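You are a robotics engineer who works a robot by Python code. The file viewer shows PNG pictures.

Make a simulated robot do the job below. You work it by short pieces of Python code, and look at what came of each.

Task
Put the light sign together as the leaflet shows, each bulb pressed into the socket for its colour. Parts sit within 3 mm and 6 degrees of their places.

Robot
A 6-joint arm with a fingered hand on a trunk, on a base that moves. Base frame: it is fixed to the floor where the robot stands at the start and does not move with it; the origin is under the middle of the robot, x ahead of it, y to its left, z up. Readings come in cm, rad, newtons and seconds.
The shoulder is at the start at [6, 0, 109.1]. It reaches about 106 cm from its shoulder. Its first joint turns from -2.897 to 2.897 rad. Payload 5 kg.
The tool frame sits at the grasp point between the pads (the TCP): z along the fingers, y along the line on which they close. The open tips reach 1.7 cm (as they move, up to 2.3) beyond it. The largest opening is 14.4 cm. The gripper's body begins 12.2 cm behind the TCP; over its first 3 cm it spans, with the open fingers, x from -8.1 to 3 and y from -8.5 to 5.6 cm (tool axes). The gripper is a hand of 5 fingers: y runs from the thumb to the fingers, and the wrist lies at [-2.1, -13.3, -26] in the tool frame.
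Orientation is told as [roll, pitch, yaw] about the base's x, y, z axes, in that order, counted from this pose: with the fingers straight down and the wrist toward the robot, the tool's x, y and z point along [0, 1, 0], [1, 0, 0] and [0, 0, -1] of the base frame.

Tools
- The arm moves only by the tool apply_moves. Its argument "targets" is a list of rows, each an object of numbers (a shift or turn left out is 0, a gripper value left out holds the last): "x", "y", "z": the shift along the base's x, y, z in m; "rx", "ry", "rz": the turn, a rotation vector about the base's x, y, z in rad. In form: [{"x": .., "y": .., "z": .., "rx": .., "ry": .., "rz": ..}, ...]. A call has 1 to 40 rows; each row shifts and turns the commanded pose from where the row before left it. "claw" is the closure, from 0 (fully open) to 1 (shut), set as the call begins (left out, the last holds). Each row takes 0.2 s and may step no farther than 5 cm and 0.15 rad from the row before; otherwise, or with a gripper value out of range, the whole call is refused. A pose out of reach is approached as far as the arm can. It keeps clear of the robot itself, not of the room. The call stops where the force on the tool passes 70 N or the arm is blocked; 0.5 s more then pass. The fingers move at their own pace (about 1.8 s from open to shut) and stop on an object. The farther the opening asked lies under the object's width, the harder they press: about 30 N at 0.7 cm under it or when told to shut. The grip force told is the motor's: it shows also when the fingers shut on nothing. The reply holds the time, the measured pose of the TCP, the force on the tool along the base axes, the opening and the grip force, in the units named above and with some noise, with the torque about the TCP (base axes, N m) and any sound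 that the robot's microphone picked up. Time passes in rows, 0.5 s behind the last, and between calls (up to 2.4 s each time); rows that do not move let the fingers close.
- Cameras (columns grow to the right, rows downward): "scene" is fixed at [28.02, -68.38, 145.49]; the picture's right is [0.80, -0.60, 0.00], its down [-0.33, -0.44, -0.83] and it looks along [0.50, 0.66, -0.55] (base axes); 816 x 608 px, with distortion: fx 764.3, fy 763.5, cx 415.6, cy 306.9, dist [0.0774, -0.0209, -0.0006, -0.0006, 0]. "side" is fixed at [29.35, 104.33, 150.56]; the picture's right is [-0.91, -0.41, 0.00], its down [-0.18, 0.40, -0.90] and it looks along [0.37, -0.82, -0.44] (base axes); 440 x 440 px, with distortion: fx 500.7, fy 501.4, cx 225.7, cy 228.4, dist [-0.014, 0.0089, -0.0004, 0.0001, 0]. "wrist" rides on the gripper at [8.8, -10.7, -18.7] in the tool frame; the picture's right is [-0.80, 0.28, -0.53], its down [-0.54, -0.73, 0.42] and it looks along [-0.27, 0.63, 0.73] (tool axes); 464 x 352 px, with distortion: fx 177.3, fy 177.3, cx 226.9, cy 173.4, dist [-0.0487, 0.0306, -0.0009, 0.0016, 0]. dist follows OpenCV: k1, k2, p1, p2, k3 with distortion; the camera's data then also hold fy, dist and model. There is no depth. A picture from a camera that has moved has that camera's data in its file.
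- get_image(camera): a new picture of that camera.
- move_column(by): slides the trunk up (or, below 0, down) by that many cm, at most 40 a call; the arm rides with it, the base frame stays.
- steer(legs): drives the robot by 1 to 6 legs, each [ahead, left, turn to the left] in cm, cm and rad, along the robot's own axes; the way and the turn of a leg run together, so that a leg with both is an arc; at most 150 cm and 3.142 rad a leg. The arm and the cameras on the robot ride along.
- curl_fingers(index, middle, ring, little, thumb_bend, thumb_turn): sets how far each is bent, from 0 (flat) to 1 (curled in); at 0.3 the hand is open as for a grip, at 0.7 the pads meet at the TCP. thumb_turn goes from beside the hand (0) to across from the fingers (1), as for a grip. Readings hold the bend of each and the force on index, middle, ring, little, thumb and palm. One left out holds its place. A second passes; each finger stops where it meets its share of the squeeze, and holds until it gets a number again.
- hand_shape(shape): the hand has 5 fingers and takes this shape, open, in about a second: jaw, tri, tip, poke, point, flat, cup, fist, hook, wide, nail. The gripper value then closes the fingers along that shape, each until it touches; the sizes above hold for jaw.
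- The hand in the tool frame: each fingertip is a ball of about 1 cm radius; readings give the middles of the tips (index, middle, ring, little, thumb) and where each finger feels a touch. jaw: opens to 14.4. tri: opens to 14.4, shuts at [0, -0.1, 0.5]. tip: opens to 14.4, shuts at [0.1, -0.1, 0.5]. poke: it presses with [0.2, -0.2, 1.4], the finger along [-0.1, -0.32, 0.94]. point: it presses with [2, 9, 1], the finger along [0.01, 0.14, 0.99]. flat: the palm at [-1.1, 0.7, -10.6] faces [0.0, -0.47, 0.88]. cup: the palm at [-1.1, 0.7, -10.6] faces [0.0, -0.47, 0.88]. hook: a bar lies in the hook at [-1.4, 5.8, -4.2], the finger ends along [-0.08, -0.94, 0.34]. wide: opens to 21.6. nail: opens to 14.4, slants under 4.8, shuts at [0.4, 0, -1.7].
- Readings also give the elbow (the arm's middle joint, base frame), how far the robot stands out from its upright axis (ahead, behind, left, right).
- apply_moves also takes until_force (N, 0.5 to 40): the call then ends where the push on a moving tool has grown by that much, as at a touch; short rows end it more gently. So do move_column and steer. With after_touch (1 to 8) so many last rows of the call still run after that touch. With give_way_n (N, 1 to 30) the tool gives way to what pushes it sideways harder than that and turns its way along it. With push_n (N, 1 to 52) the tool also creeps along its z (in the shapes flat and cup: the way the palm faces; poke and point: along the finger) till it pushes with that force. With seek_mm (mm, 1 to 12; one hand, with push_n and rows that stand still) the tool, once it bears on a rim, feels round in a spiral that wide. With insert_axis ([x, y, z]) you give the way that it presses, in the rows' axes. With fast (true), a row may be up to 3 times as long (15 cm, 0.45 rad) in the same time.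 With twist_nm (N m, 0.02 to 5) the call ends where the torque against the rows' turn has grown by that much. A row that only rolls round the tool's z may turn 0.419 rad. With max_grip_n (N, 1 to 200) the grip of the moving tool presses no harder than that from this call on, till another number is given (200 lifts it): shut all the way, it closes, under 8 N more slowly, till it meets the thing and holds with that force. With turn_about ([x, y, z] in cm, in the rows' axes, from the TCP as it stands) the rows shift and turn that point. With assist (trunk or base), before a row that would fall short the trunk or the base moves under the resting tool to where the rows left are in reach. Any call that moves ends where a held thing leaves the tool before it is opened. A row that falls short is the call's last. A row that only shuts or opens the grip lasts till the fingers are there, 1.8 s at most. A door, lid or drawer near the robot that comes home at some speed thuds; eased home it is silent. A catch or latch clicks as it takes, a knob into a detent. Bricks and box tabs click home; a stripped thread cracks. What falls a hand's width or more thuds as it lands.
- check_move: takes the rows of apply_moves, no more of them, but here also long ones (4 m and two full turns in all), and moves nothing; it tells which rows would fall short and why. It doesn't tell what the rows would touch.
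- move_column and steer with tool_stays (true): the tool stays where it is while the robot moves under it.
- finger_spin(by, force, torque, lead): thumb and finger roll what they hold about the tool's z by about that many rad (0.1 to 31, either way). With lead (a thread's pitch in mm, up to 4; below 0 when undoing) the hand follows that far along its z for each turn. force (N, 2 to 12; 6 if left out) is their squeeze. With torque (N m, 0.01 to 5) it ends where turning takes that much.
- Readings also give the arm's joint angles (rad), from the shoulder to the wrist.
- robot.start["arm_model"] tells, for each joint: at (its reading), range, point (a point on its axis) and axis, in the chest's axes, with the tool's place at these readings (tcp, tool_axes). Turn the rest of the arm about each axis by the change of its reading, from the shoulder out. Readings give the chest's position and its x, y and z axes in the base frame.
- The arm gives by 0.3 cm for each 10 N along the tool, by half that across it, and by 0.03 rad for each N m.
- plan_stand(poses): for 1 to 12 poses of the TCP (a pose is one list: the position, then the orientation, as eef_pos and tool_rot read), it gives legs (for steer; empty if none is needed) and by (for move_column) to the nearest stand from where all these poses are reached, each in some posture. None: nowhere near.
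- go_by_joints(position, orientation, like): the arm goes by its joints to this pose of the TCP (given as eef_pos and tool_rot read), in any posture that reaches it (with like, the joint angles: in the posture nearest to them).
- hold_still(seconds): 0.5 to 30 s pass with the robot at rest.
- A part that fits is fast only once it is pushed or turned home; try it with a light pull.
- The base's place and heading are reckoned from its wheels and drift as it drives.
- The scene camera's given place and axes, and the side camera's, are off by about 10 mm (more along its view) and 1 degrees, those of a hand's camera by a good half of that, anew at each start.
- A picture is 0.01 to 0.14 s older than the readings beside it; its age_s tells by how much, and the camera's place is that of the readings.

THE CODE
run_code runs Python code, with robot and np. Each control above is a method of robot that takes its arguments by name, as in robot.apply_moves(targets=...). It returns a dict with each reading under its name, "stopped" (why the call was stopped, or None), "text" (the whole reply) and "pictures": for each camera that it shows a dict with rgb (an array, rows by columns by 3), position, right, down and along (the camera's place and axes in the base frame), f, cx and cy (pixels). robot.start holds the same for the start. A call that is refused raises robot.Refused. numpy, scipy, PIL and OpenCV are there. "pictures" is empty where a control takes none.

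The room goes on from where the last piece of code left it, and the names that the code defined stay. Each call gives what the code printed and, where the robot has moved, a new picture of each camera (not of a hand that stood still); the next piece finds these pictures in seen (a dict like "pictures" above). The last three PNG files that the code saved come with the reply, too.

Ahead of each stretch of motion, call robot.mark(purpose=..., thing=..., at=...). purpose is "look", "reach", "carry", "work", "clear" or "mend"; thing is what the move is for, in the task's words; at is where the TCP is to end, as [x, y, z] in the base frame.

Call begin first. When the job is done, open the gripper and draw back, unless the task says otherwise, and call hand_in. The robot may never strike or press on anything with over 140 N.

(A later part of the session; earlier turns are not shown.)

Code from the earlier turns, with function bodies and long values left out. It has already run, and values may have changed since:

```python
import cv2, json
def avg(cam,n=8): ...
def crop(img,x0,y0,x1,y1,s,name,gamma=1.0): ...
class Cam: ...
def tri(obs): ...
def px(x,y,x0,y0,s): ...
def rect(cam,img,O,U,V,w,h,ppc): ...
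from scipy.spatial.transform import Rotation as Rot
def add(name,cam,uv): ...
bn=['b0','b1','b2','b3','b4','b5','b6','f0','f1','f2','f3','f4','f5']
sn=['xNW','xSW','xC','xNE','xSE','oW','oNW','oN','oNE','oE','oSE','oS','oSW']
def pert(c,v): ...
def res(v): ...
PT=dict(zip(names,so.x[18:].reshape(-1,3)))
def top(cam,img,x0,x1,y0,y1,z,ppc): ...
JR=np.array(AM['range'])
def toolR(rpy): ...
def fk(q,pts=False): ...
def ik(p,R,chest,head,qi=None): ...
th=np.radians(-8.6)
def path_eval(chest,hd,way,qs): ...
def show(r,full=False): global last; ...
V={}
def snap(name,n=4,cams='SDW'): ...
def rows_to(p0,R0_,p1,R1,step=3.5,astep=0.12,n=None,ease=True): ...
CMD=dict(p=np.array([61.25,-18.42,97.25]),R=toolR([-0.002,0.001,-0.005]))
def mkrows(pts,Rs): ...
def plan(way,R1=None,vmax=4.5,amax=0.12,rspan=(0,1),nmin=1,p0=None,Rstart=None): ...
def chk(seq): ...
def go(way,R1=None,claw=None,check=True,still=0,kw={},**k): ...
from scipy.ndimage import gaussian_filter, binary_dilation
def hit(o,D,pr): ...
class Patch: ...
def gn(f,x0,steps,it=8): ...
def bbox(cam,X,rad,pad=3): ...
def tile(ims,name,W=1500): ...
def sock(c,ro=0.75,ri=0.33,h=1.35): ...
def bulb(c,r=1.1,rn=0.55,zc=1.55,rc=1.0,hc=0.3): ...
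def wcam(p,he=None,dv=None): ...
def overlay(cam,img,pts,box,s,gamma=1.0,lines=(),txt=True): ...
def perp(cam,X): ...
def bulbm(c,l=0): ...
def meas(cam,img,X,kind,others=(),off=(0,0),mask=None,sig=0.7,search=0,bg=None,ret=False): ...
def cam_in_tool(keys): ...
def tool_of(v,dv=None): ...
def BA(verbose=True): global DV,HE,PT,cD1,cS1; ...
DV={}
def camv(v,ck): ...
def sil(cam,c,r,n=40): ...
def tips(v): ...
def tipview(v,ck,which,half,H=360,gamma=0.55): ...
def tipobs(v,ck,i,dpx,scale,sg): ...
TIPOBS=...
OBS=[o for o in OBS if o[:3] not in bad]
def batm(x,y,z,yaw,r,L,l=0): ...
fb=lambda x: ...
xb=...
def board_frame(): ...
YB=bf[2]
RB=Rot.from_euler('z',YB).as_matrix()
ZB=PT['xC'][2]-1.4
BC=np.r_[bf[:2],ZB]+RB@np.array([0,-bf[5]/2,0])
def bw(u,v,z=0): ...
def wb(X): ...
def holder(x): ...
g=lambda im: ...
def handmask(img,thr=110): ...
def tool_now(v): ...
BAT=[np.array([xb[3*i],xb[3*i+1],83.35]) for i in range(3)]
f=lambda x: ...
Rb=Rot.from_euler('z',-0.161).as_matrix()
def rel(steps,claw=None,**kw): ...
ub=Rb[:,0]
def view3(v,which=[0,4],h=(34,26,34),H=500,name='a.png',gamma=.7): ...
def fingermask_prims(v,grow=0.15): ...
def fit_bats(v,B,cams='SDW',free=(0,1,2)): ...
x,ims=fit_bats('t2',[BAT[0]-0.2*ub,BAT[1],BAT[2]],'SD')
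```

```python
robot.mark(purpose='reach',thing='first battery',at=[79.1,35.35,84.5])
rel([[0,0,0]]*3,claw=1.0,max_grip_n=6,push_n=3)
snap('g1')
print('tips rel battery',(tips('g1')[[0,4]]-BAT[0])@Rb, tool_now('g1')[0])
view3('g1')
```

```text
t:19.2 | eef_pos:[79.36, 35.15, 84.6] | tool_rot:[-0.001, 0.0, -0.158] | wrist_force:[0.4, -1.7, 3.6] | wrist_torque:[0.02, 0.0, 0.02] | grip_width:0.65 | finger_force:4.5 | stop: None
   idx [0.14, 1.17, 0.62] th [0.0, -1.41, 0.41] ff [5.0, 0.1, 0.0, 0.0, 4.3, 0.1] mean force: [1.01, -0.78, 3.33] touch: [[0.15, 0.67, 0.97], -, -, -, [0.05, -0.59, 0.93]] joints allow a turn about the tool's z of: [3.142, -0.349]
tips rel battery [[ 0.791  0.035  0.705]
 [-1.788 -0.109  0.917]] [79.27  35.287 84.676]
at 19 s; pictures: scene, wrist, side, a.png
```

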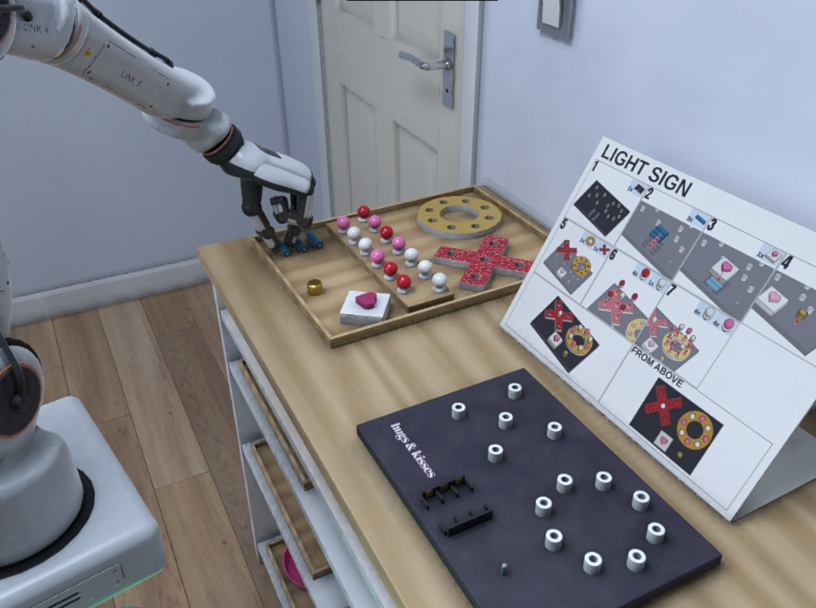

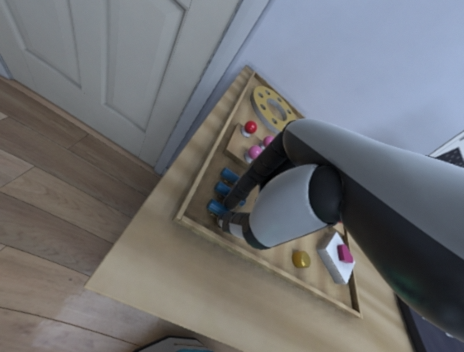

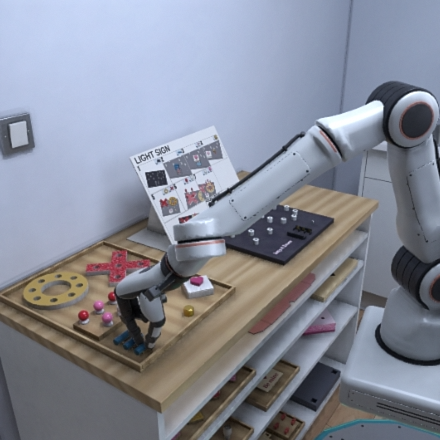

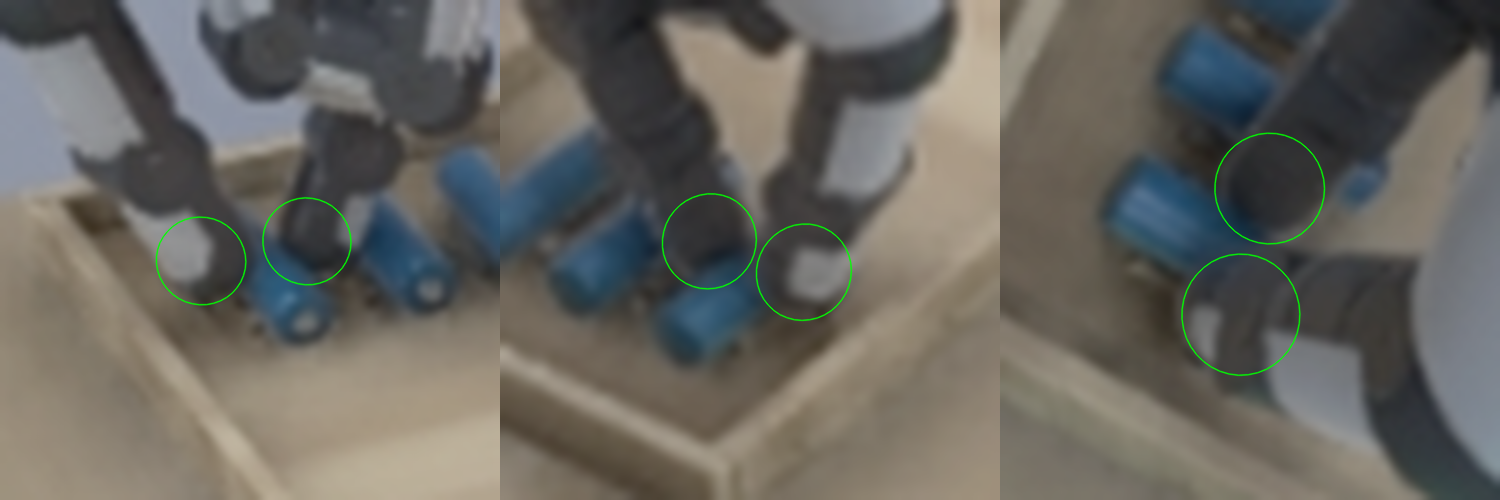

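```python
robot.mark(purpose='carry',thing='first battery',at=[64.0,-27.5,87])
CMD['R']=toolR([0,0,-0.158])
rel([[0,0,0.3],[0,0,0.6],[0,0,0.8],[0,0,0.8]])
snap('l1')
view3('l1')
```

```text
t:20.4 | eef_pos:[79.24, 35.17, 85.74] | tool_rot:[0.0, 0.002, -0.157] | wrist_force:[0.5, 0.2, -0.3] | wrist_torque:[-0.01, 0.01, -0.01] | grip_width:0.01 | finger_force:5.5 | stop: stopped in row 4: the held thing left the tool; the commanded pose is now the measured one
   idx [0.11, 0.89, 0.74] th [0.03, -1.15, 0.52] ff [0.1, 0.1, 0.0, 0.1, 0.0, 0.0] joints allow a turn about the tool's z of: [3.142, -0.349] stopped in row 4: the held thing left the tool; the commanded pose is now the measured one
at 20 s; pictures: scene, wrist, side, a.png
```

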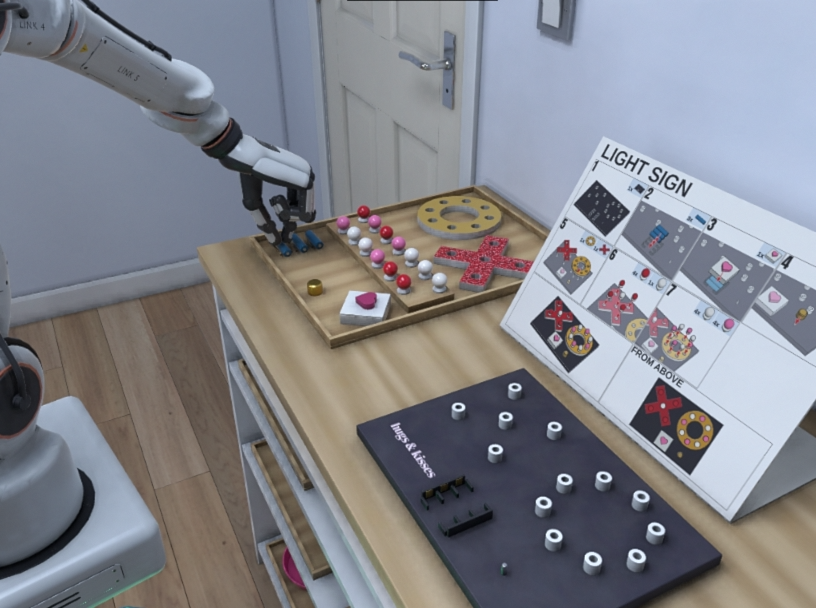

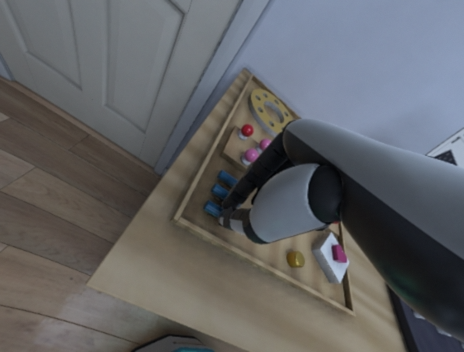

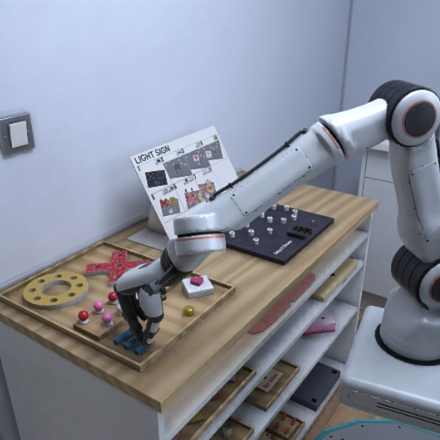

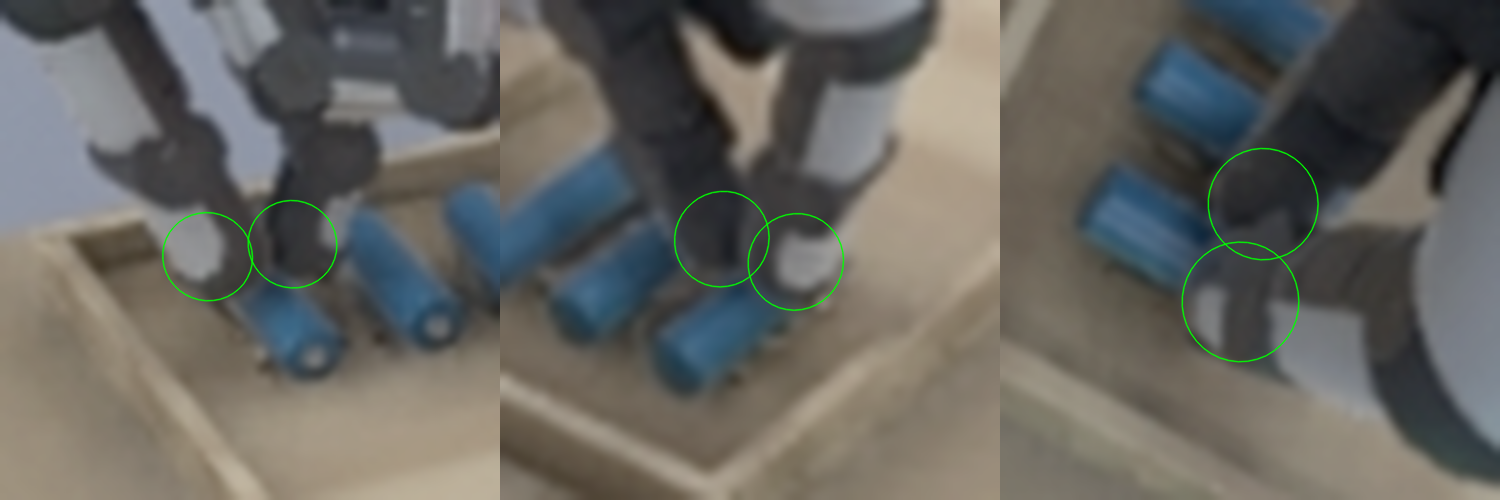

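```python
RT=Rot.from_euler('z',-0.158).as_matrix(); ZT=82.62
def tw(u,v,z): return np.r_[BAT[0][:2],ZT]+RT@np.array([u,v,z])
def topv(v,ck,z,u0=-6,u1=12,v0=-5,v1=8,ppc=40):
    im=rect(camv(v,ck),(255*(V[v][ck]['rgb']/255.)**.7).astype(np.uint8),tw(u1,v1,z),-RT[:,1],-RT[:,0],v1-v0,u1-u0,ppc).copy()
    for u in range(u0,u1+1):
        for w in range(v0,v1+1): cv2.circle(im,(int((v1-w)*ppc),int((u1-u)*ppc)),3 if (u==0 or w==0) else 1,(255,0,0),-1)
    return im
tile([topv('hov1','W',1.2),topv('start','D',1.2),topv('start','S',1.2)],'a.png',1600)
for y in (th+np.pi/2,th-np.pi/2):
    print(y)
    print(chk([([79.3,35.3,87],y/2),([79.3,35.3,87],y),([79.3,35.3,84],y)]))
    print(chk([([79.3,35.3,87],y/2),([79.3,35.3,87],y),([79.3,35.3,90],y),([75,5,90],y),([65,-27.5,90],y),([63.5,-27.5,85],y)]))
    q=np.array(last['joint angles'])
    for p_,yy in [([79.3,35.3,87],y/4),([79.3,35.3,87],y/2),([79.3,35.3,87],y*.75),([79.3,35.3,85],y),([77,20,90],y),([75,5,90],y),([70,-10,90],y),([64,-27,86],y)]:
        q,e=ik(p_,toolR([0,0,yy]),np.array(last['chest position']),-0.004,q); print('  ',q,round(e,2))
```

```text
1.4206980111233842
every row is in reach
would fall short: row 5, 6 (row 5: joint 6 at its end (1 is at the shoulder); short by 2.6 cm and 0.017 rad; another posture of the arm reaches the last pose; with assist the robot looks for a place from which the rows are in reach)
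   [-0.544  0.149  0.     1.985 -0.412  0.447  0.313] 0.0
   [-0.443  0.173  0.     1.954  0.286  0.483 -0.718] 0.0
   [-0.365  0.247  0.     1.859  0.517  0.745 -1.393] 0.0
   [-0.32   0.377  0.     1.731  0.503  1.022 -1.844] 0.0
   [-0.034  0.193  0.     1.849  0.37   1.289 -2.096] 0.0
   [ 0.277  0.19   0.     1.853  0.233  1.513 -2.406] 0.0
   [ 0.594  0.239  0.     1.789  0.04   1.746 -2.728] 0.0
   [ 0.885  0.461  0.     1.576 -0.156  1.89  -3.002] 1.04
-1.7208946424664089
every row is in reach
every row is in reach
   [-0.73   0.279  0.     1.815 -1.056  1.072  1.31 ] 0.0
   [-0.766  0.42   0.     1.615 -1.112  1.464  1.479] 0.0
   [-0.756  0.579  0.     1.374 -1.152  1.85   1.581] 0.0
   [-0.713  0.753  0.     1.14  -1.175  2.18   1.696] 0.0
   [-0.533  0.391  0.     1.58  -1.13   1.963  1.699] 0.0
   [-0.284  0.184  0.     1.861 -1.11   1.717  1.661] 0.0
   [ 0.033  0.002  0.     2.077 -1.108  1.465  1.552] 0.0
   [ 0.475  0.016  0.     2.17  -1.096  1.055  1.462] 0.0
at 20 s; pictures: scene, wrist, side, a.png
```

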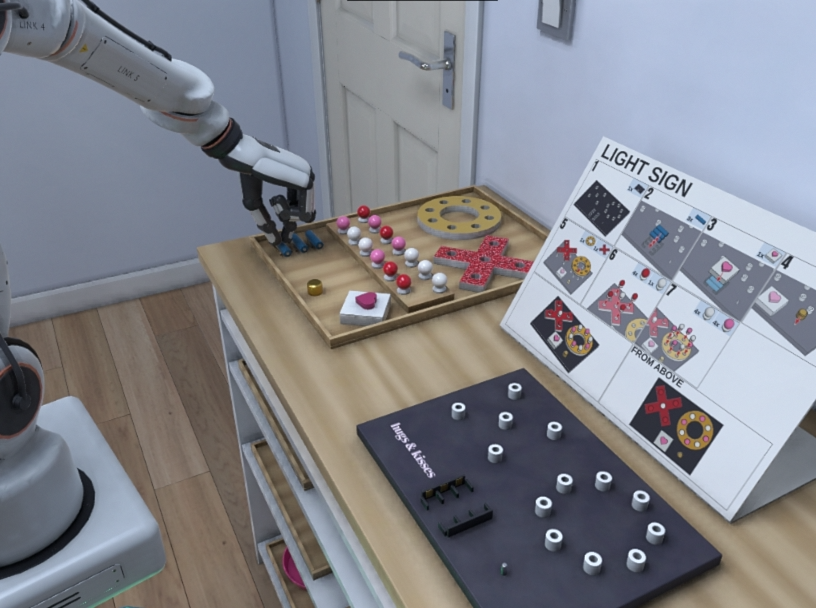

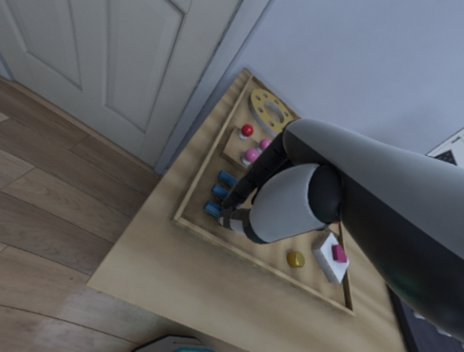

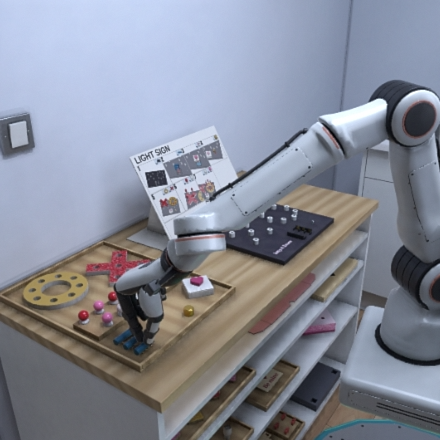

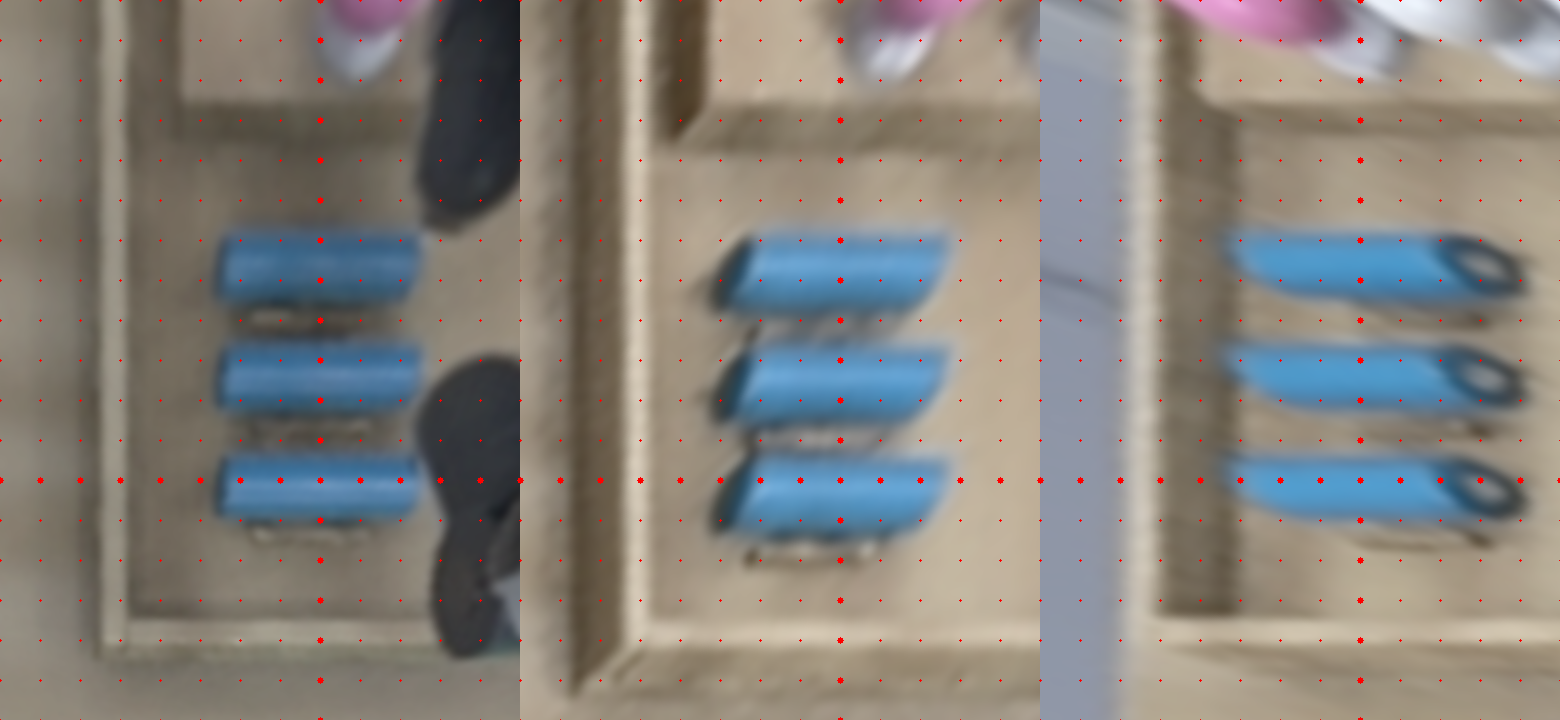

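```python
def leanR(yaw,lean): return toolR([0,0,yaw])@Rot.from_rotvec([0,lean,0]).as_matrix()
qq=np.array([0.885,0.461,0,1.576,-0.156,1.89,-2.95]); ch=np.array(last['chest position'])
JRs=JR.copy(); JR[6]=[-4,4]
for lean in (-.2,-.1,0,.1,.2):
    for u in (-9.87,-13.53):
        q,e=ik(bw(u,0,2.2),leanR(YB+np.pi/2,lean),ch,-0.004,qq); print(lean,u,q,round(e,3))
for dz in (-6,6):
    q,e=ik(bw(-13.53,0,2.2),leanR(YB+np.pi/2,0),ch+[0,0,dz],-0.004,qq); print(dz,q,round(e,3))
JR[:]=JRs
print(leanR(YB+np.pi/2,0.1))
```

```text
-0.2 -9.87 [ 0.933  0.426  0.     1.629  0.026  1.777 -3.129] 0.0
-0.2 -13.53 [ 0.98   0.359  0.     1.726  0.01   1.773 -3.178] 0.0
-0.1 -9.87 [ 0.902  0.475  0.     1.552 -0.064  1.854 -3.061] 0.0
-0.1 -13.53 [ 0.946  0.404  0.     1.656 -0.075  1.84  -3.106] 0.0
0 -9.87 [ 0.873  0.529  0.     1.47  -0.156  1.943 -3.009] 0.0
0 -13.53 [ 0.914  0.455  0.     1.584 -0.162  1.918 -3.047] 0.0
0.1 -9.87 [ 0.846  0.589  0.     1.386 -0.252  2.045 -2.973] 0.0
0.1 -13.53 [ 0.884  0.51   0.     1.509 -0.252  2.007 -3.002] 0.0
0.2 -9.87 [ 0.821  0.654  0.     1.297 -0.355  2.16  -2.954] 0.0
0.2 -13.53 [ 0.857  0.57   0.     1.431 -0.346  2.107 -2.973] 0.0
-6 [ 0.914  0.402  0.     1.508 -0.249  2.087 -3.08 ] 0.0
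6 [ 0.914  0.527  0.     1.634 -0.087  1.767 -3.029] 0.0
[[-0.981  0.17  -0.098]
 [ 0.169  0.985  0.017]
 [ 0.1    0.    -0.995]]
at 20 s; pictures: none, as the robot has not moved
```

```python
robot.mark(purpose='mend',thing='first battery (grip anew by its ends)',at=[79.5,35.2,86.2])
YBAT=-0.16-np.pi/2
go([[79.4,35.2,86.5],[79.48,35.15,86.3]],toolR([0,0,YBAT]),claw=1-5.7/14.4,amax=0.145,rspan=(0.03,1))
snap('h3'); print(last['fingertips'])
print('tips rel battery',(tips('h3')[[0,4]]-BAT[0])@Rb, tool_now('h3')[::2])
view3('h3',h=(40,30,44))
```

```text
t:23.5 | eef_pos:[79.46, 35.23, 86.45] | tool_rot:[0.004, -0.002, -1.736] | wrist_force:[0.1, 1.0, 0.1] | wrist_torque:[0.03, 0.03, -0.02] | grip_width:5.62 | finger_force:0.0 | stop: None
   idx [-0.01, 3.74, 0.61] th [0.09, -4.02, 0.42] ff [0.1, 0.0, 0.0, 0.1, 0.1, 0.0] joints allow a turn about the tool's z of: [0.698, -1.92]
[[-0.01, 3.74, 0.61], [-1.31, -0.5, -6.69], [-3.49, -1.02, -7.9], [-5.25, -1.09, -8.78], [0.09, -4.02, 0.42]]
tips rel battery [[-0.06  -3.81   2.469]
 [ 0.075  3.95   2.669]] (array([79.615, 35.266, 86.434]), array([ 0.002,  0.001, -1.736]))
at 24 s; pictures: scene, wrist, side, a.png
```

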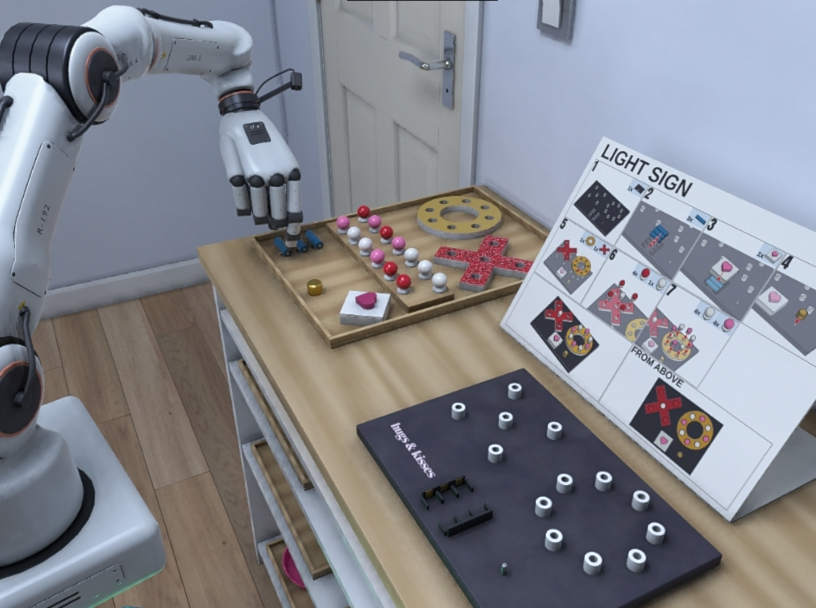

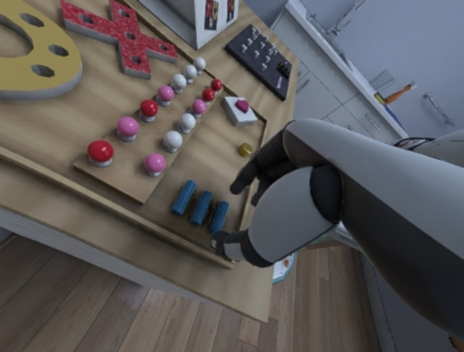

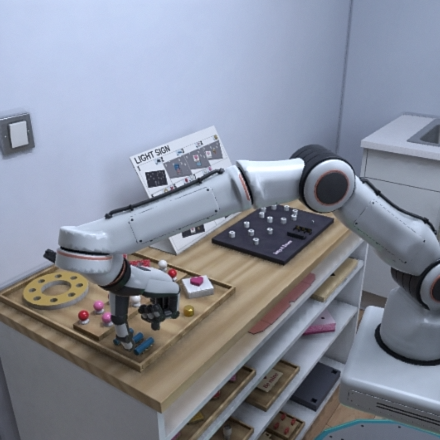

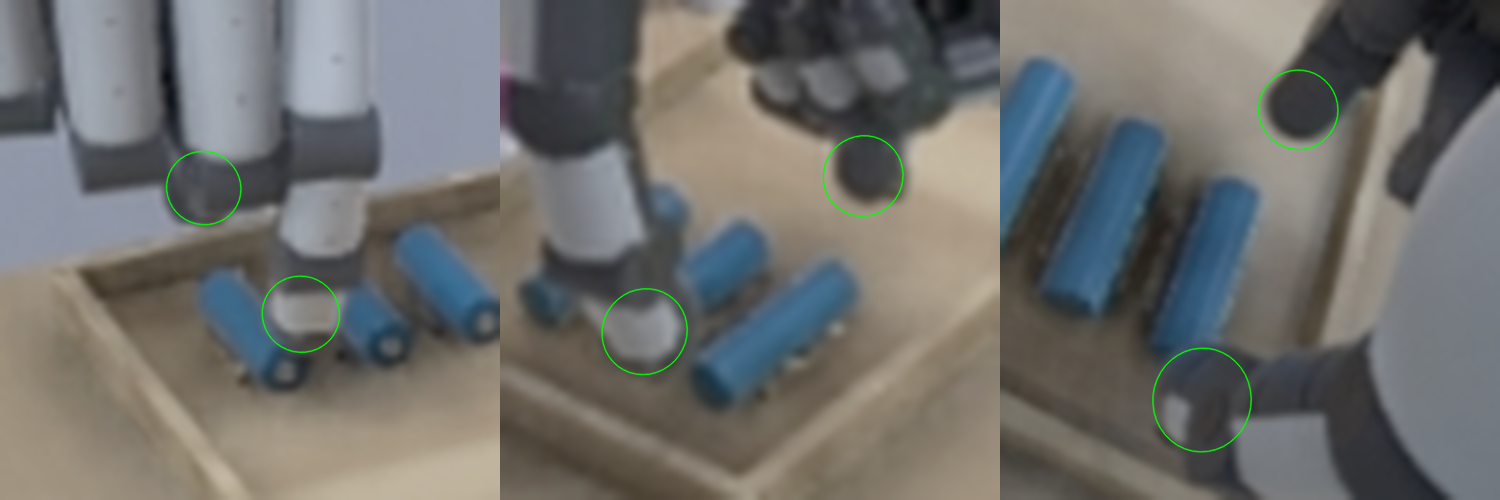

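```python
def add_view(v,names,search=2,sg=0.2,viz=False):
    cam=camv(v,'W'); ims=[]
    for n in names:
        g=[m for m in (bn if n in bn else sn) if m in PRESENT]
        uv,e,im=meas(cam,V[v]['W']['rgb'],PT[n],'b' if n in bn else 's',[PT[m] for m in g],search=search,ret=True)
        OBS.append((v,'W',n,uv,sg)); ims.append(im)
    if viz: tile(ims,'b.png',1900)
def prune(thr=0.55):
    global OBS
    bad=[]
    for o in OBS:
        e=camv(o[0],o[1]).proj(PT[o[2]])[0]-o[3]
        if np.linalg.norm(e)>thr: bad.append(o[:3])
    OBS=[o for o in OBS if o[:3] not in bad]; return bad
PRESENT=set(bn+sn)
add_view('h3',['b0','b1','b2','b3','b4','f0','f1','f2','f3','f4'])
add_view('hov2',['b0'])
TIPOBS=[t for t in TIPOBS if not (t[0] in('mid1','hov1') and t[2]==V[t[0]]['r']['fingertips'][4])]
TIPOBS+=[tipobs('h3','W',0,(4,-2),500/88,.6),tipobs('h3','D',0,(7,-6),500/60,.5),tipobs('hov2','W',0,(2,-2),7.5,.6),tipobs('hov2','S',0,(0,-2),7.5,.6),tipobs('hov2','S',4,(0,0),7.5,.7),tipobs('hov2','D',4,(5,-4),10,.6),tipobs('h3','D',4,(0,-6),500/60,.6)]
BA(False); print(prune()); BA()
print(PT['xC'],PT['f0'])
bf,e=board_frame(); print(bf,e)
x,ims=fit_bats('h3',[BAT[0]-0.1*ub,BAT[1],BAT[2]],'SDW')
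for i in range(3): print(x[i],(np.r_[x[i,:2],83.35]-BAT[i])@Rb)
print(tool_now('h3')[::2]); tile(ims,'a.png',1800)
```

```text
[('drive', 'W', 'b3')]
[[-0.782 -0.888  0.37   0.007 -0.006 -0.011]
 [ 0.558 -0.038 -0.534 -0.012 -0.004 -0.004]
 [-0.458  0.269  0.081 -0.004  0.     0.   ]] 
sd HE [0.066 0.066 0.088 0.002 0.002 0.002] sd pt [0.091 0.076 0.072]
col [-0.035 -0.037  0.021 -0.001  0.001  0.001]
drive [ 0.078  0.012 -0.012  0.    -0.001 -0.   ]
h3 [-0.026 -0.027  0.06  -0.001 -0.     0.003]
hov1 [ 0.03   0.099  0.009  0.    -0.001 -0.   ]
hov2 [ 0.004 -0.063  0.016 -0.001 -0.    -0.001]
mid1 [-0.045  0.04  -0.111  0.001  0.001 -0.001]
start [ 0.228 -0.106 -0.005 -0.    -0.    -0.002]
{'S': 0.08, 'D': 0.11, 'startW': 0.15, 'driveW': 0.21, 'colW': 0.08, 'mid1W': 0.12, 'hov1W': 0.13, 'h3W': 0.19, 'hov2W': 0.07, 'tips': [('hov1', 'D', array([-0.1, -1. ])), ('mid1', 'W', array([ 0.6, -1.3])), ('col', 'S', array([-0. ,  0.3])), ('col', 'S', array([-0.4,  0.3])), ('col', 'S', array([-0.4, -0. ])), ('col', 'S', array([-0. ,  0.2])), ('col', 'D', array([-0.1,  0.3])), ('mid1', 'D', array([-0.4, -0.6])), ('col', 'W', array([ 0. , -0.3])), ('h3', 'W', array([-0.7,  0.6])), ('h3', 'D', array([-0.3, -0.1])), ('hov2', 'W', array([-0.3,  0.5])), ('hov2', 'S', array([-0.1,  0.2])), ('hov2', 'S', array([-0.1, -0. ])), ('hov2', 'D', array([ 0.2, -0.3])), ('h3', 'D', array([ 0.8, -0.1]))]}
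[ 78.055 -21.047  85.349] [90.286 32.848 85.707]
[ 78.058 -21.044  -0.172   4.093   5.593  16.986] 0.012728935561256094
[79.732 35.474 -0.132] [0.048 0.153 0.   ]
[82.481 34.938 -0.143] [0.048 0.072 0.   ]
[85.166 34.51  -0.164] [0.056 0.055 0.   ]
(array([79.625, 35.194, 86.496]), array([ 0.002,  0.001, -1.733]))
at 24 s; pictures: a.png
```

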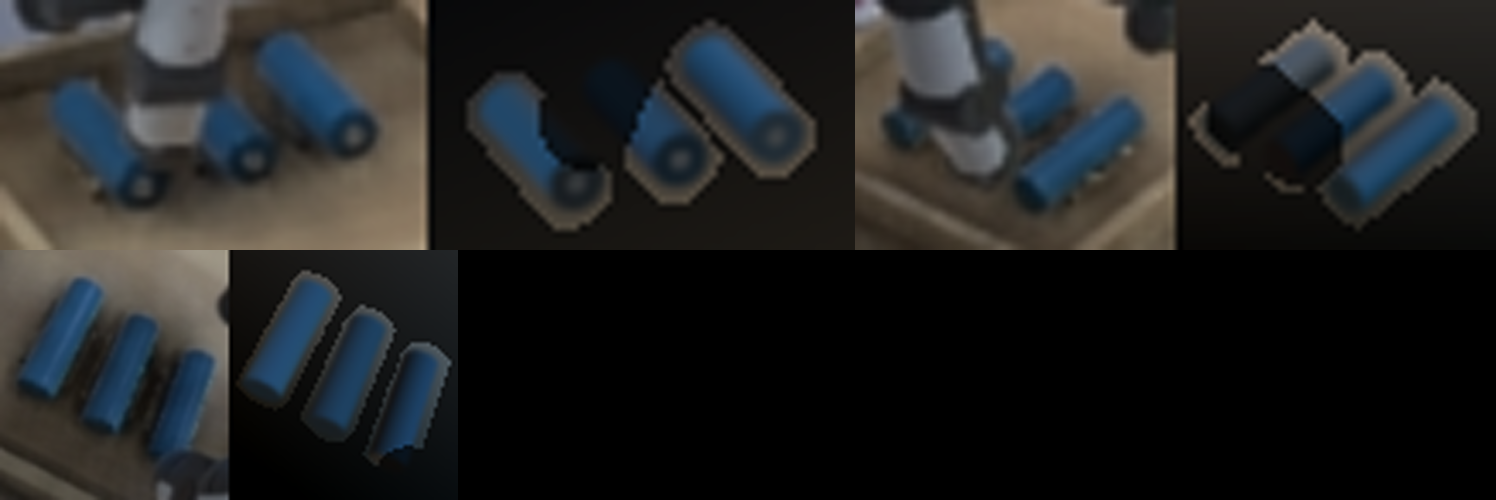

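```python
ps,Rs_=cam_in_tool(list(V))
for k,p_ in zip(V,ps):
    r=V[k]['r']; pf,Rf=fk(np.array(r['joint angles'])); Rc=np.array(r['chest axes']).T; pf=Rc@pf+np.array(r['chest position']); Rf=Rc@Rf
    print(k.ljust(10),p_, Rf.T@(V[k]['W']['position']-pf), r['chest position'])
RC=Rs_.mean().as_matrix(); TC=np.array([8.76,-10.7,-18.7])
BA(); print(PT['xC'],PT['f0']); print(tool_now('h3')[::2])
```

```text
start      [  8.56 -10.72 -18.68] [  8.649 -10.708 -18.743] [0.03, -0.0, 109.04]
drive      [  8.708 -10.841 -18.617] [  8.635 -10.694 -18.677] [21.96, 4.89, 109.04]
col        [  8.61  -10.633 -18.667] [  8.821 -10.552 -18.656] [22.06, 4.84, 97.18]
nail_open  [  8.6   -10.651 -18.665] [  8.836 -10.56  -18.696] [22.06, 4.84, 97.18]
mid1       [  8.653 -10.666 -18.792] [  8.73  -10.555 -18.784] [22.1, 4.89, 97.18]
hov1       [  8.532 -10.725 -18.78 ] [  8.581 -10.641 -18.741] [22.17, 5.06, 97.18]
hov2       [  8.827 -10.597 -18.579] [  8.726 -10.551 -18.611] [22.18, 5.06, 97.18]
t1         [  8.8   -10.799 -18.79 ] [  8.814 -10.742 -18.707] [22.17, 5.06, 97.18]
t2         [  8.759 -10.61  -18.76 ] [  8.728 -10.583 -18.722] [22.16, 5.06, 97.18]
g1         [  8.772 -10.798 -18.769] [  8.682 -10.726 -18.571] [22.17, 5.05, 97.18]
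l1         [  8.811 -10.828 -18.738] [  8.704 -10.728 -18.787] [22.19, 5.07, 97.18]
h3         [  8.807 -10.705 -18.696] [  8.823 -10.734 -18.633] [22.21, 5.1, 97.18]
[[-0.737 -1.034  0.357  0.007 -0.006 -0.01 ]
 [ 0.428 -0.133 -0.504 -0.011 -0.004 -0.003]
 [-0.365  0.307  0.1   -0.004  0.001  0.001]] 
sd HE [0.065 0.068 0.088 0.002 0.002 0.002] sd pt [0.093 0.077 0.072]
col [-0.043 -0.033  0.024 -0.001  0.001  0.001]
drive [ 0.077  0.01  -0.01   0.    -0.001 -0.   ]
h3 [ 0.015 -0.077  0.066 -0.001 -0.001  0.004]
hov1 [ 0.02   0.125 -0.001  0.    -0.    -0.   ]
hov2 [-0.012 -0.038  0.014 -0.001 -0.    -0.001]
mid1 [-0.053  0.052 -0.118  0.001  0.001 -0.001]
start [ 0.221 -0.132  0.    -0.    -0.001 -0.002]
{'S': 0.08, 'D': 0.11, 'startW': 0.15, 'driveW': 0.21, 'colW': 0.08, 'mid1W': 0.13, 'hov1W': 0.12, 'h3W': 0.19, 'hov2W': 0.07, 'tips': [('hov1', 'D', array([-0.1, -1.1])), ('mid1', 'W', array([ 0.8, -1.1])), ('col', 'S', array([0.1, 0.3])), ('col', 'S', array([-0.3,  0.3])), ('col', 'S', array([-0.3,  0. ])), ('col', 'S', array([0. , 0.2])), ('col', 'D', array([-0.1,  0.2])), ('mid1', 'D', array([-0.4, -0.6])), ('col', 'W', array([ 0.2, -0.2])), ('h3', 'W', array([-0.6,  0.7])), ('h3', 'D', array([-0.2, -0.1])), ('hov2', 'W', array([-0.2,  0.6])), ('hov2', 'S', array([0. , 0.3])), ('hov2', 'S', array([0., 0.])), ('hov2', 'D', array([ 0.3, -0.4])), ('h3', 'D', array([ 0.8, -0. ]))]}
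[ 78.067 -21.135  85.34 ] [90.254 32.791 85.699]
(array([79.552, 35.145, 86.498]), array([ 0.003, -0.   , -1.732]))
at 24 s; pictures: none, as the robot has not moved
```

```python
ps_=[]
for v,ck in (('start','S'),('start','D'),('hov1','W')):
    cam=camv(v,ck); p=Patch(cam,V[v][ck]['rgb'],bbox(cam,[BAT[0]+[0,2,0],BAT[0]-[0,2,0],BAT[2]+[0,2,0],BAT[2]-[0,2,0]],1.2),ss=3)
    p.m&=p.near(sum([batm(*b,th,.7,5,i) for i,b in enumerate(BAT)],[]),3)
    if ck=='W': p.m&=~binary_dilation(p.I.sum(2)<95,iterations=2)
    ps_.append(p)
xb,e,sd=gn(lambda x:np.concatenate([p.res(fb(x)) for p in ps_]),xb,[.04,.04,.02]*3+[.04,.02,.04]); print(xb)
BAT=[np.array([xb[3*i],xb[3*i+1],xb[9]]) for i in range(3)]
for cams in ('SDW','W'):
    x,ims=fit_bats('h3',BAT,cams)
    for i in range(3): print(cams,x[i],(np.r_[x[i,:2],xb[9]]-BAT[i])@Rb)
print('tips rel battery',(tips('h3')[[0,4]]-BAT[0])@Rb, CMD['p'])
```

```text
[79.722 35.346 -0.166 82.478 34.904 -0.157 85.15  34.498 -0.159 83.261  0.818  4.649]
SDW [79.707 35.423 -0.124] [-0.027  0.074  0.   ]
SDW [82.47  34.867 -0.137] [-0.002 -0.038  0.   ]
SDW [85.108 34.441 -0.149] [-0.032 -0.063  0.   ]
W [79.847 35.477 -0.117] [0.103 0.15  0.   ]
W [82.555 34.879 -0.136] [ 0.08  -0.013  0.   ]
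W [85.111 34.429 -0.151] [-0.028 -0.074  0.   ]
tips rel battery [[-0.144 -3.965  2.627]
 [-0.042  3.795  2.816]] [79.48 35.15 86.3 ]
at 24 s; pictures: none, as the robot has not moved
```

```python
vb=Rb[:,1]
robot.mark(purpose='mend',thing='first battery (grip anew by its ends)',at=[79.65,35.1,84.2])
rel([list(0.06*ub+0.06*vb+[0,0,-0.5])+[0,0,0.012],list(0.05*ub+0.06*vb+[0,0,-0.5])+[0,0,0.012],[0,0,-0.4],-0.05*vb+[0,0,-0.25],-0.05*vb+[0,0,-0.25],-0.06*vb+[0,0,-0.2],-0.06*vb+[0,0,-0.18]],claw=1-4.9/14.4,until_force=2.5)
snap('t3')
print('tips rel battery',(tips('t3')[[0,4]]-BAT[0])@Rb, tool_now('t3')[::2])
view3('t3',h=(36,28,40))
```

```text
t:25.6 | eef_pos:[79.72, 35.02, 84.4] | tool_rot:[0.001, -0.003, -1.709] | wrist_force:[0.0, 1.4, 1.0] | wrist_torque:[0.01, -0.01, 0.01] | grip_width:4.96 | finger_force:0.0 | stop: stopped in row 7: the force on the tool changed by as much as was asked; the commanded pose now lies on the row's line, as far along as the tool got
   idx [-0.08, 3.41, 0.61] th [0.02, -3.62, 0.47] ff [0.6, 0.1, 0.1, 0.0, 0.6, 0.0] touch: [[0.36, 3.7, 1.84], -, -, -, [0.38, -3.82, 1.45]] joints allow a turn about the tool's z of: [1.745, -1.92] stopped in row 7: the force on the tool changed by as much as was asked; the commanded pose now lies on the row's line, as far along as the tool got
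tips rel battery [[-0.051 -3.624  0.562]
 [-0.097  3.407  0.676]] (array([79.646, 35.144, 84.42 ]), array([-0.   , -0.004, -1.711]))
at 26 s; pictures: scene, wrist, side, a.png
```

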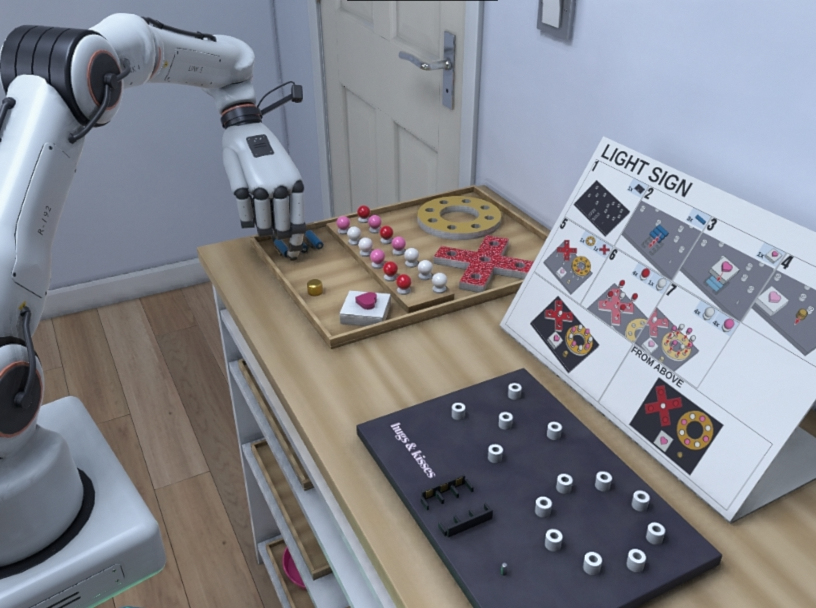

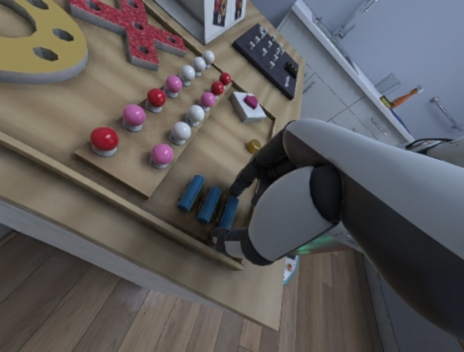

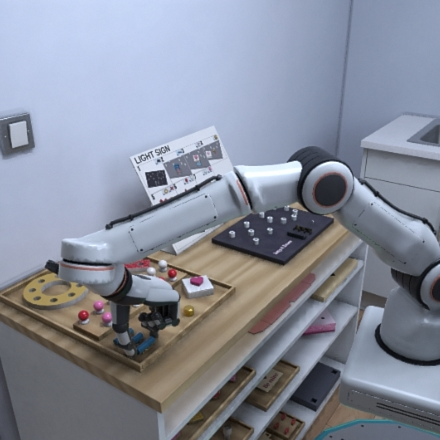

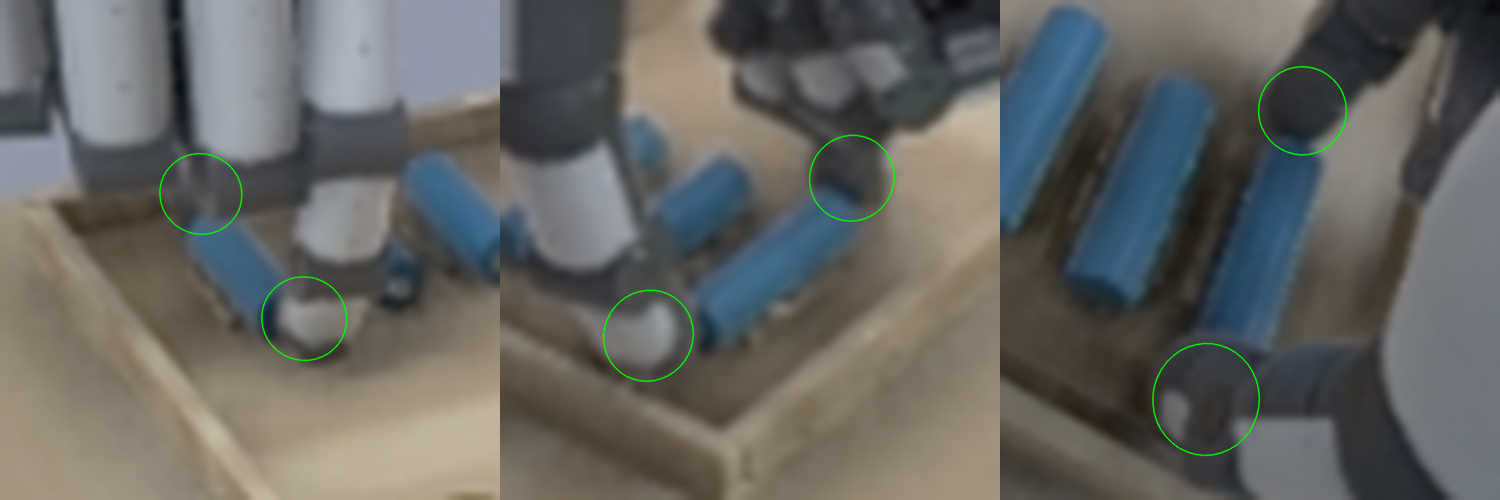

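```python
robot.mark(purpose='mend',thing='first battery (grip anew by its ends)',at=[79.65,35.1,84.4])
rel([[0,0,0]]*2,claw=1.0,max_grip_n=5)
robot.mark(purpose='carry',thing='first battery',at=[67.5,-28.3,87.5])
if last['grip_width']>3.5:
    rel([[0,0,0.3],[0,0,0.6],[0,0,0.8],[0,0,0.8]])
snap('l2')
view3('l2',h=(36,28,40))
```

```text
t:26.5 | eef_pos:[79.69, 35.06, 84.43] | tool_rot:[0.001, -0.005, -1.709] | wrist_force:[1.8, -0.6, 1.6] | wrist_torque:[-0.07, 0.03, 0.01] | grip_width:4.29 | finger_force:4.9 | stop: None
   idx [-0.06, 3.32, 0.54] th [0.05, -3.32, 0.3] ff [6.1, 0.0, 0.0, 0.1, 4.4, 0.0] mean force: [0.54, -0.56, 1.47] touch: [[0.05, 2.83, 0.92], -, -, -, [0.01, -2.42, 0.44]] joints allow a turn about the tool's z of: [1.745, -1.92]
t:27.8 | eef_pos:[79.63, 35.23, 86.83] | tool_rot:[0.001, -0.002, -1.709] | wrist_force:[0.3, 0.5, -0.5] | wrist_torque:[0.0, -0.01, 0.04] | grip_width:4.42 | finger_force:4.7 | stop: None
   idx [0.0, 3.22, 0.53] th [0.02, -3.37, 0.45] ff [5.2, 0.0, 0.1, 0.0, 5.4, 0.0] touch: [[0.04, 2.57, 0.58], -, -, -, [-0.02, -2.46, 0.54]] joints allow a turn about the tool's z of: [0.524, -1.92]
at 28 s; pictures: scene, wrist, side, a.png
```

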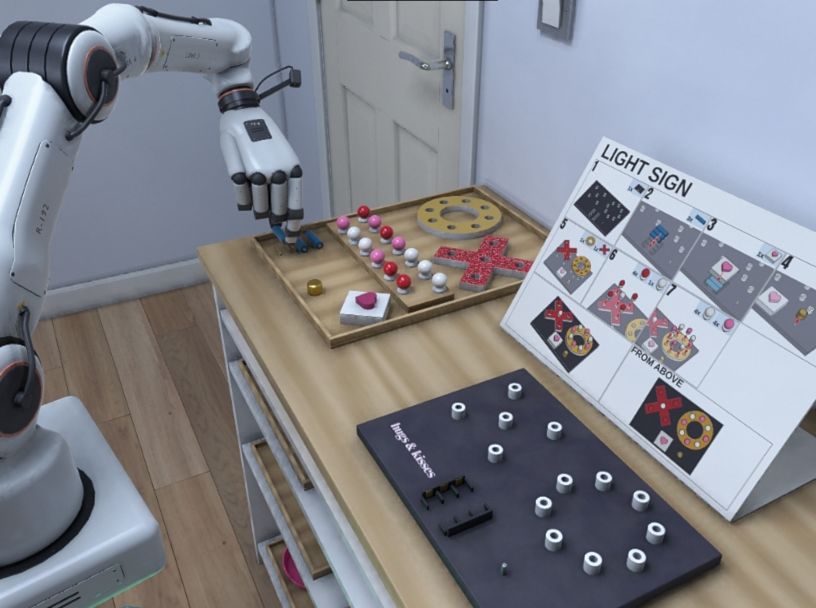

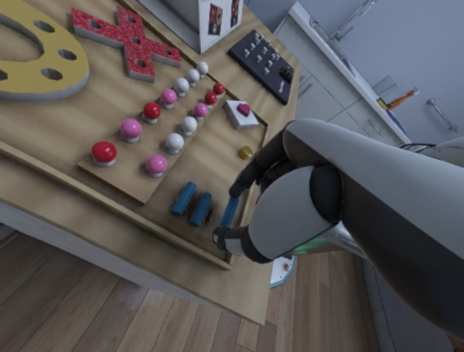

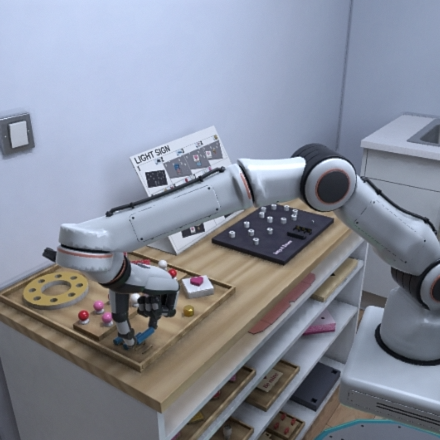

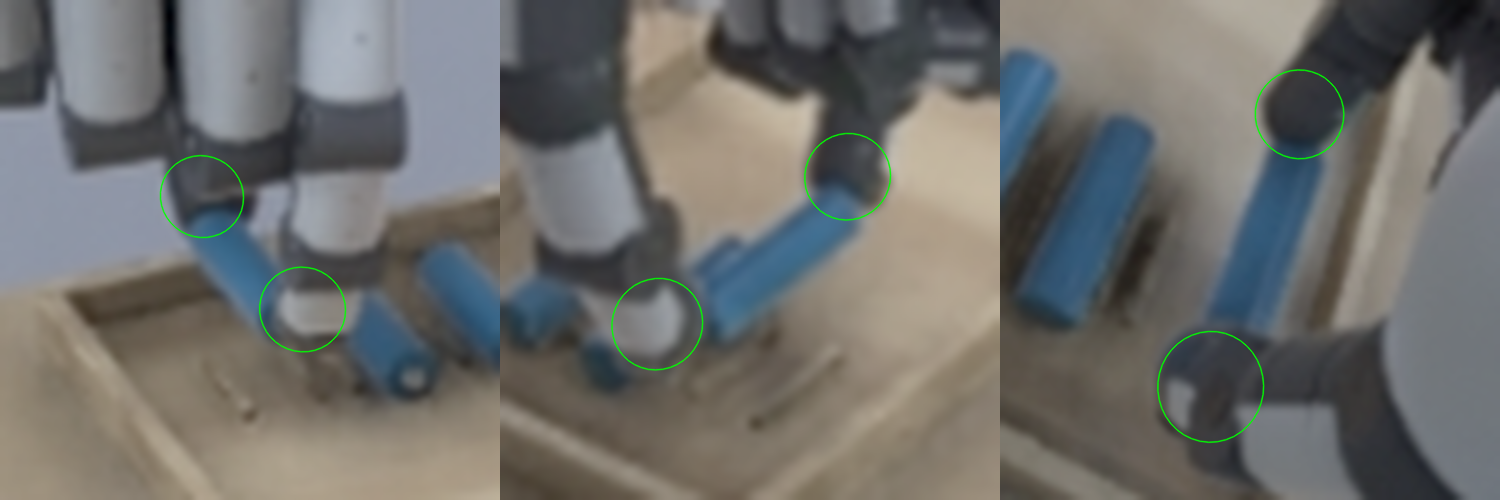

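```python
def refresh():
    global bf,YB,RB,ZB,BC
    bf,e=board_frame(); YB=bf[2]; RB=Rot.from_euler('z',YB).as_matrix(); ZB=PT['xC'][2]-1.4
    BC=np.r_[bf[:2],ZB]+RB@np.array([0,-bf[5]/2,0])
refresh()
SLOT=[-13.535,-11.70,-9.865]
tgt=bw(SLOT[0],0.05,3.9); print(tgt,YB)
robot.mark(purpose='carry',thing='first battery',at=list(bw(SLOT[0],0.05,2.6)))
go([[78.8,31,89],[73,3,90],list(tgt+[0.8,3,1.0]),tgt],toolR([0,0,YB-np.pi/2]),vmax=4.0)
snap('p1',6)
print('tips rel board',wb(tips('p1')[[0,4]]), tool_now('p1')[::2])
view3('p1',h=(60,28,44),H=600,gamma=.55)
```

```text
[ 63.297 -27.153  87.84 ] -0.1707709361827119
t:32.4 | eef_pos:[63.16, -26.97, 87.82] | tool_rot:[0.002, -0.001, -1.74] | wrist_force:[-0.1, -0.2, -0.3] | wrist_torque:[0.0, -0.02, 0.01] | grip_width:4.43 | finger_force:4.7 | stop: None
   idx [0.0, 3.22, 0.53] th [-0.01, -3.24, 0.47] ff [5.4, 0.1, 0.0, 0.0, 5.4, 0.0] touch: [[-0.03, 2.5, 0.59], -, -, -, [-0.09, -2.48, 0.47]] joints allow a turn about the tool's z of: [2.793, -0.698]
tips rel board [[-13.698  -2.979   3.421]
 [-13.701   3.481   3.471]] (array([ 63.171, -26.936,  87.886]), array([ 0.004, -0.002, -1.743]))
at 32 s; pictures: scene, wrist, side, a.png
```

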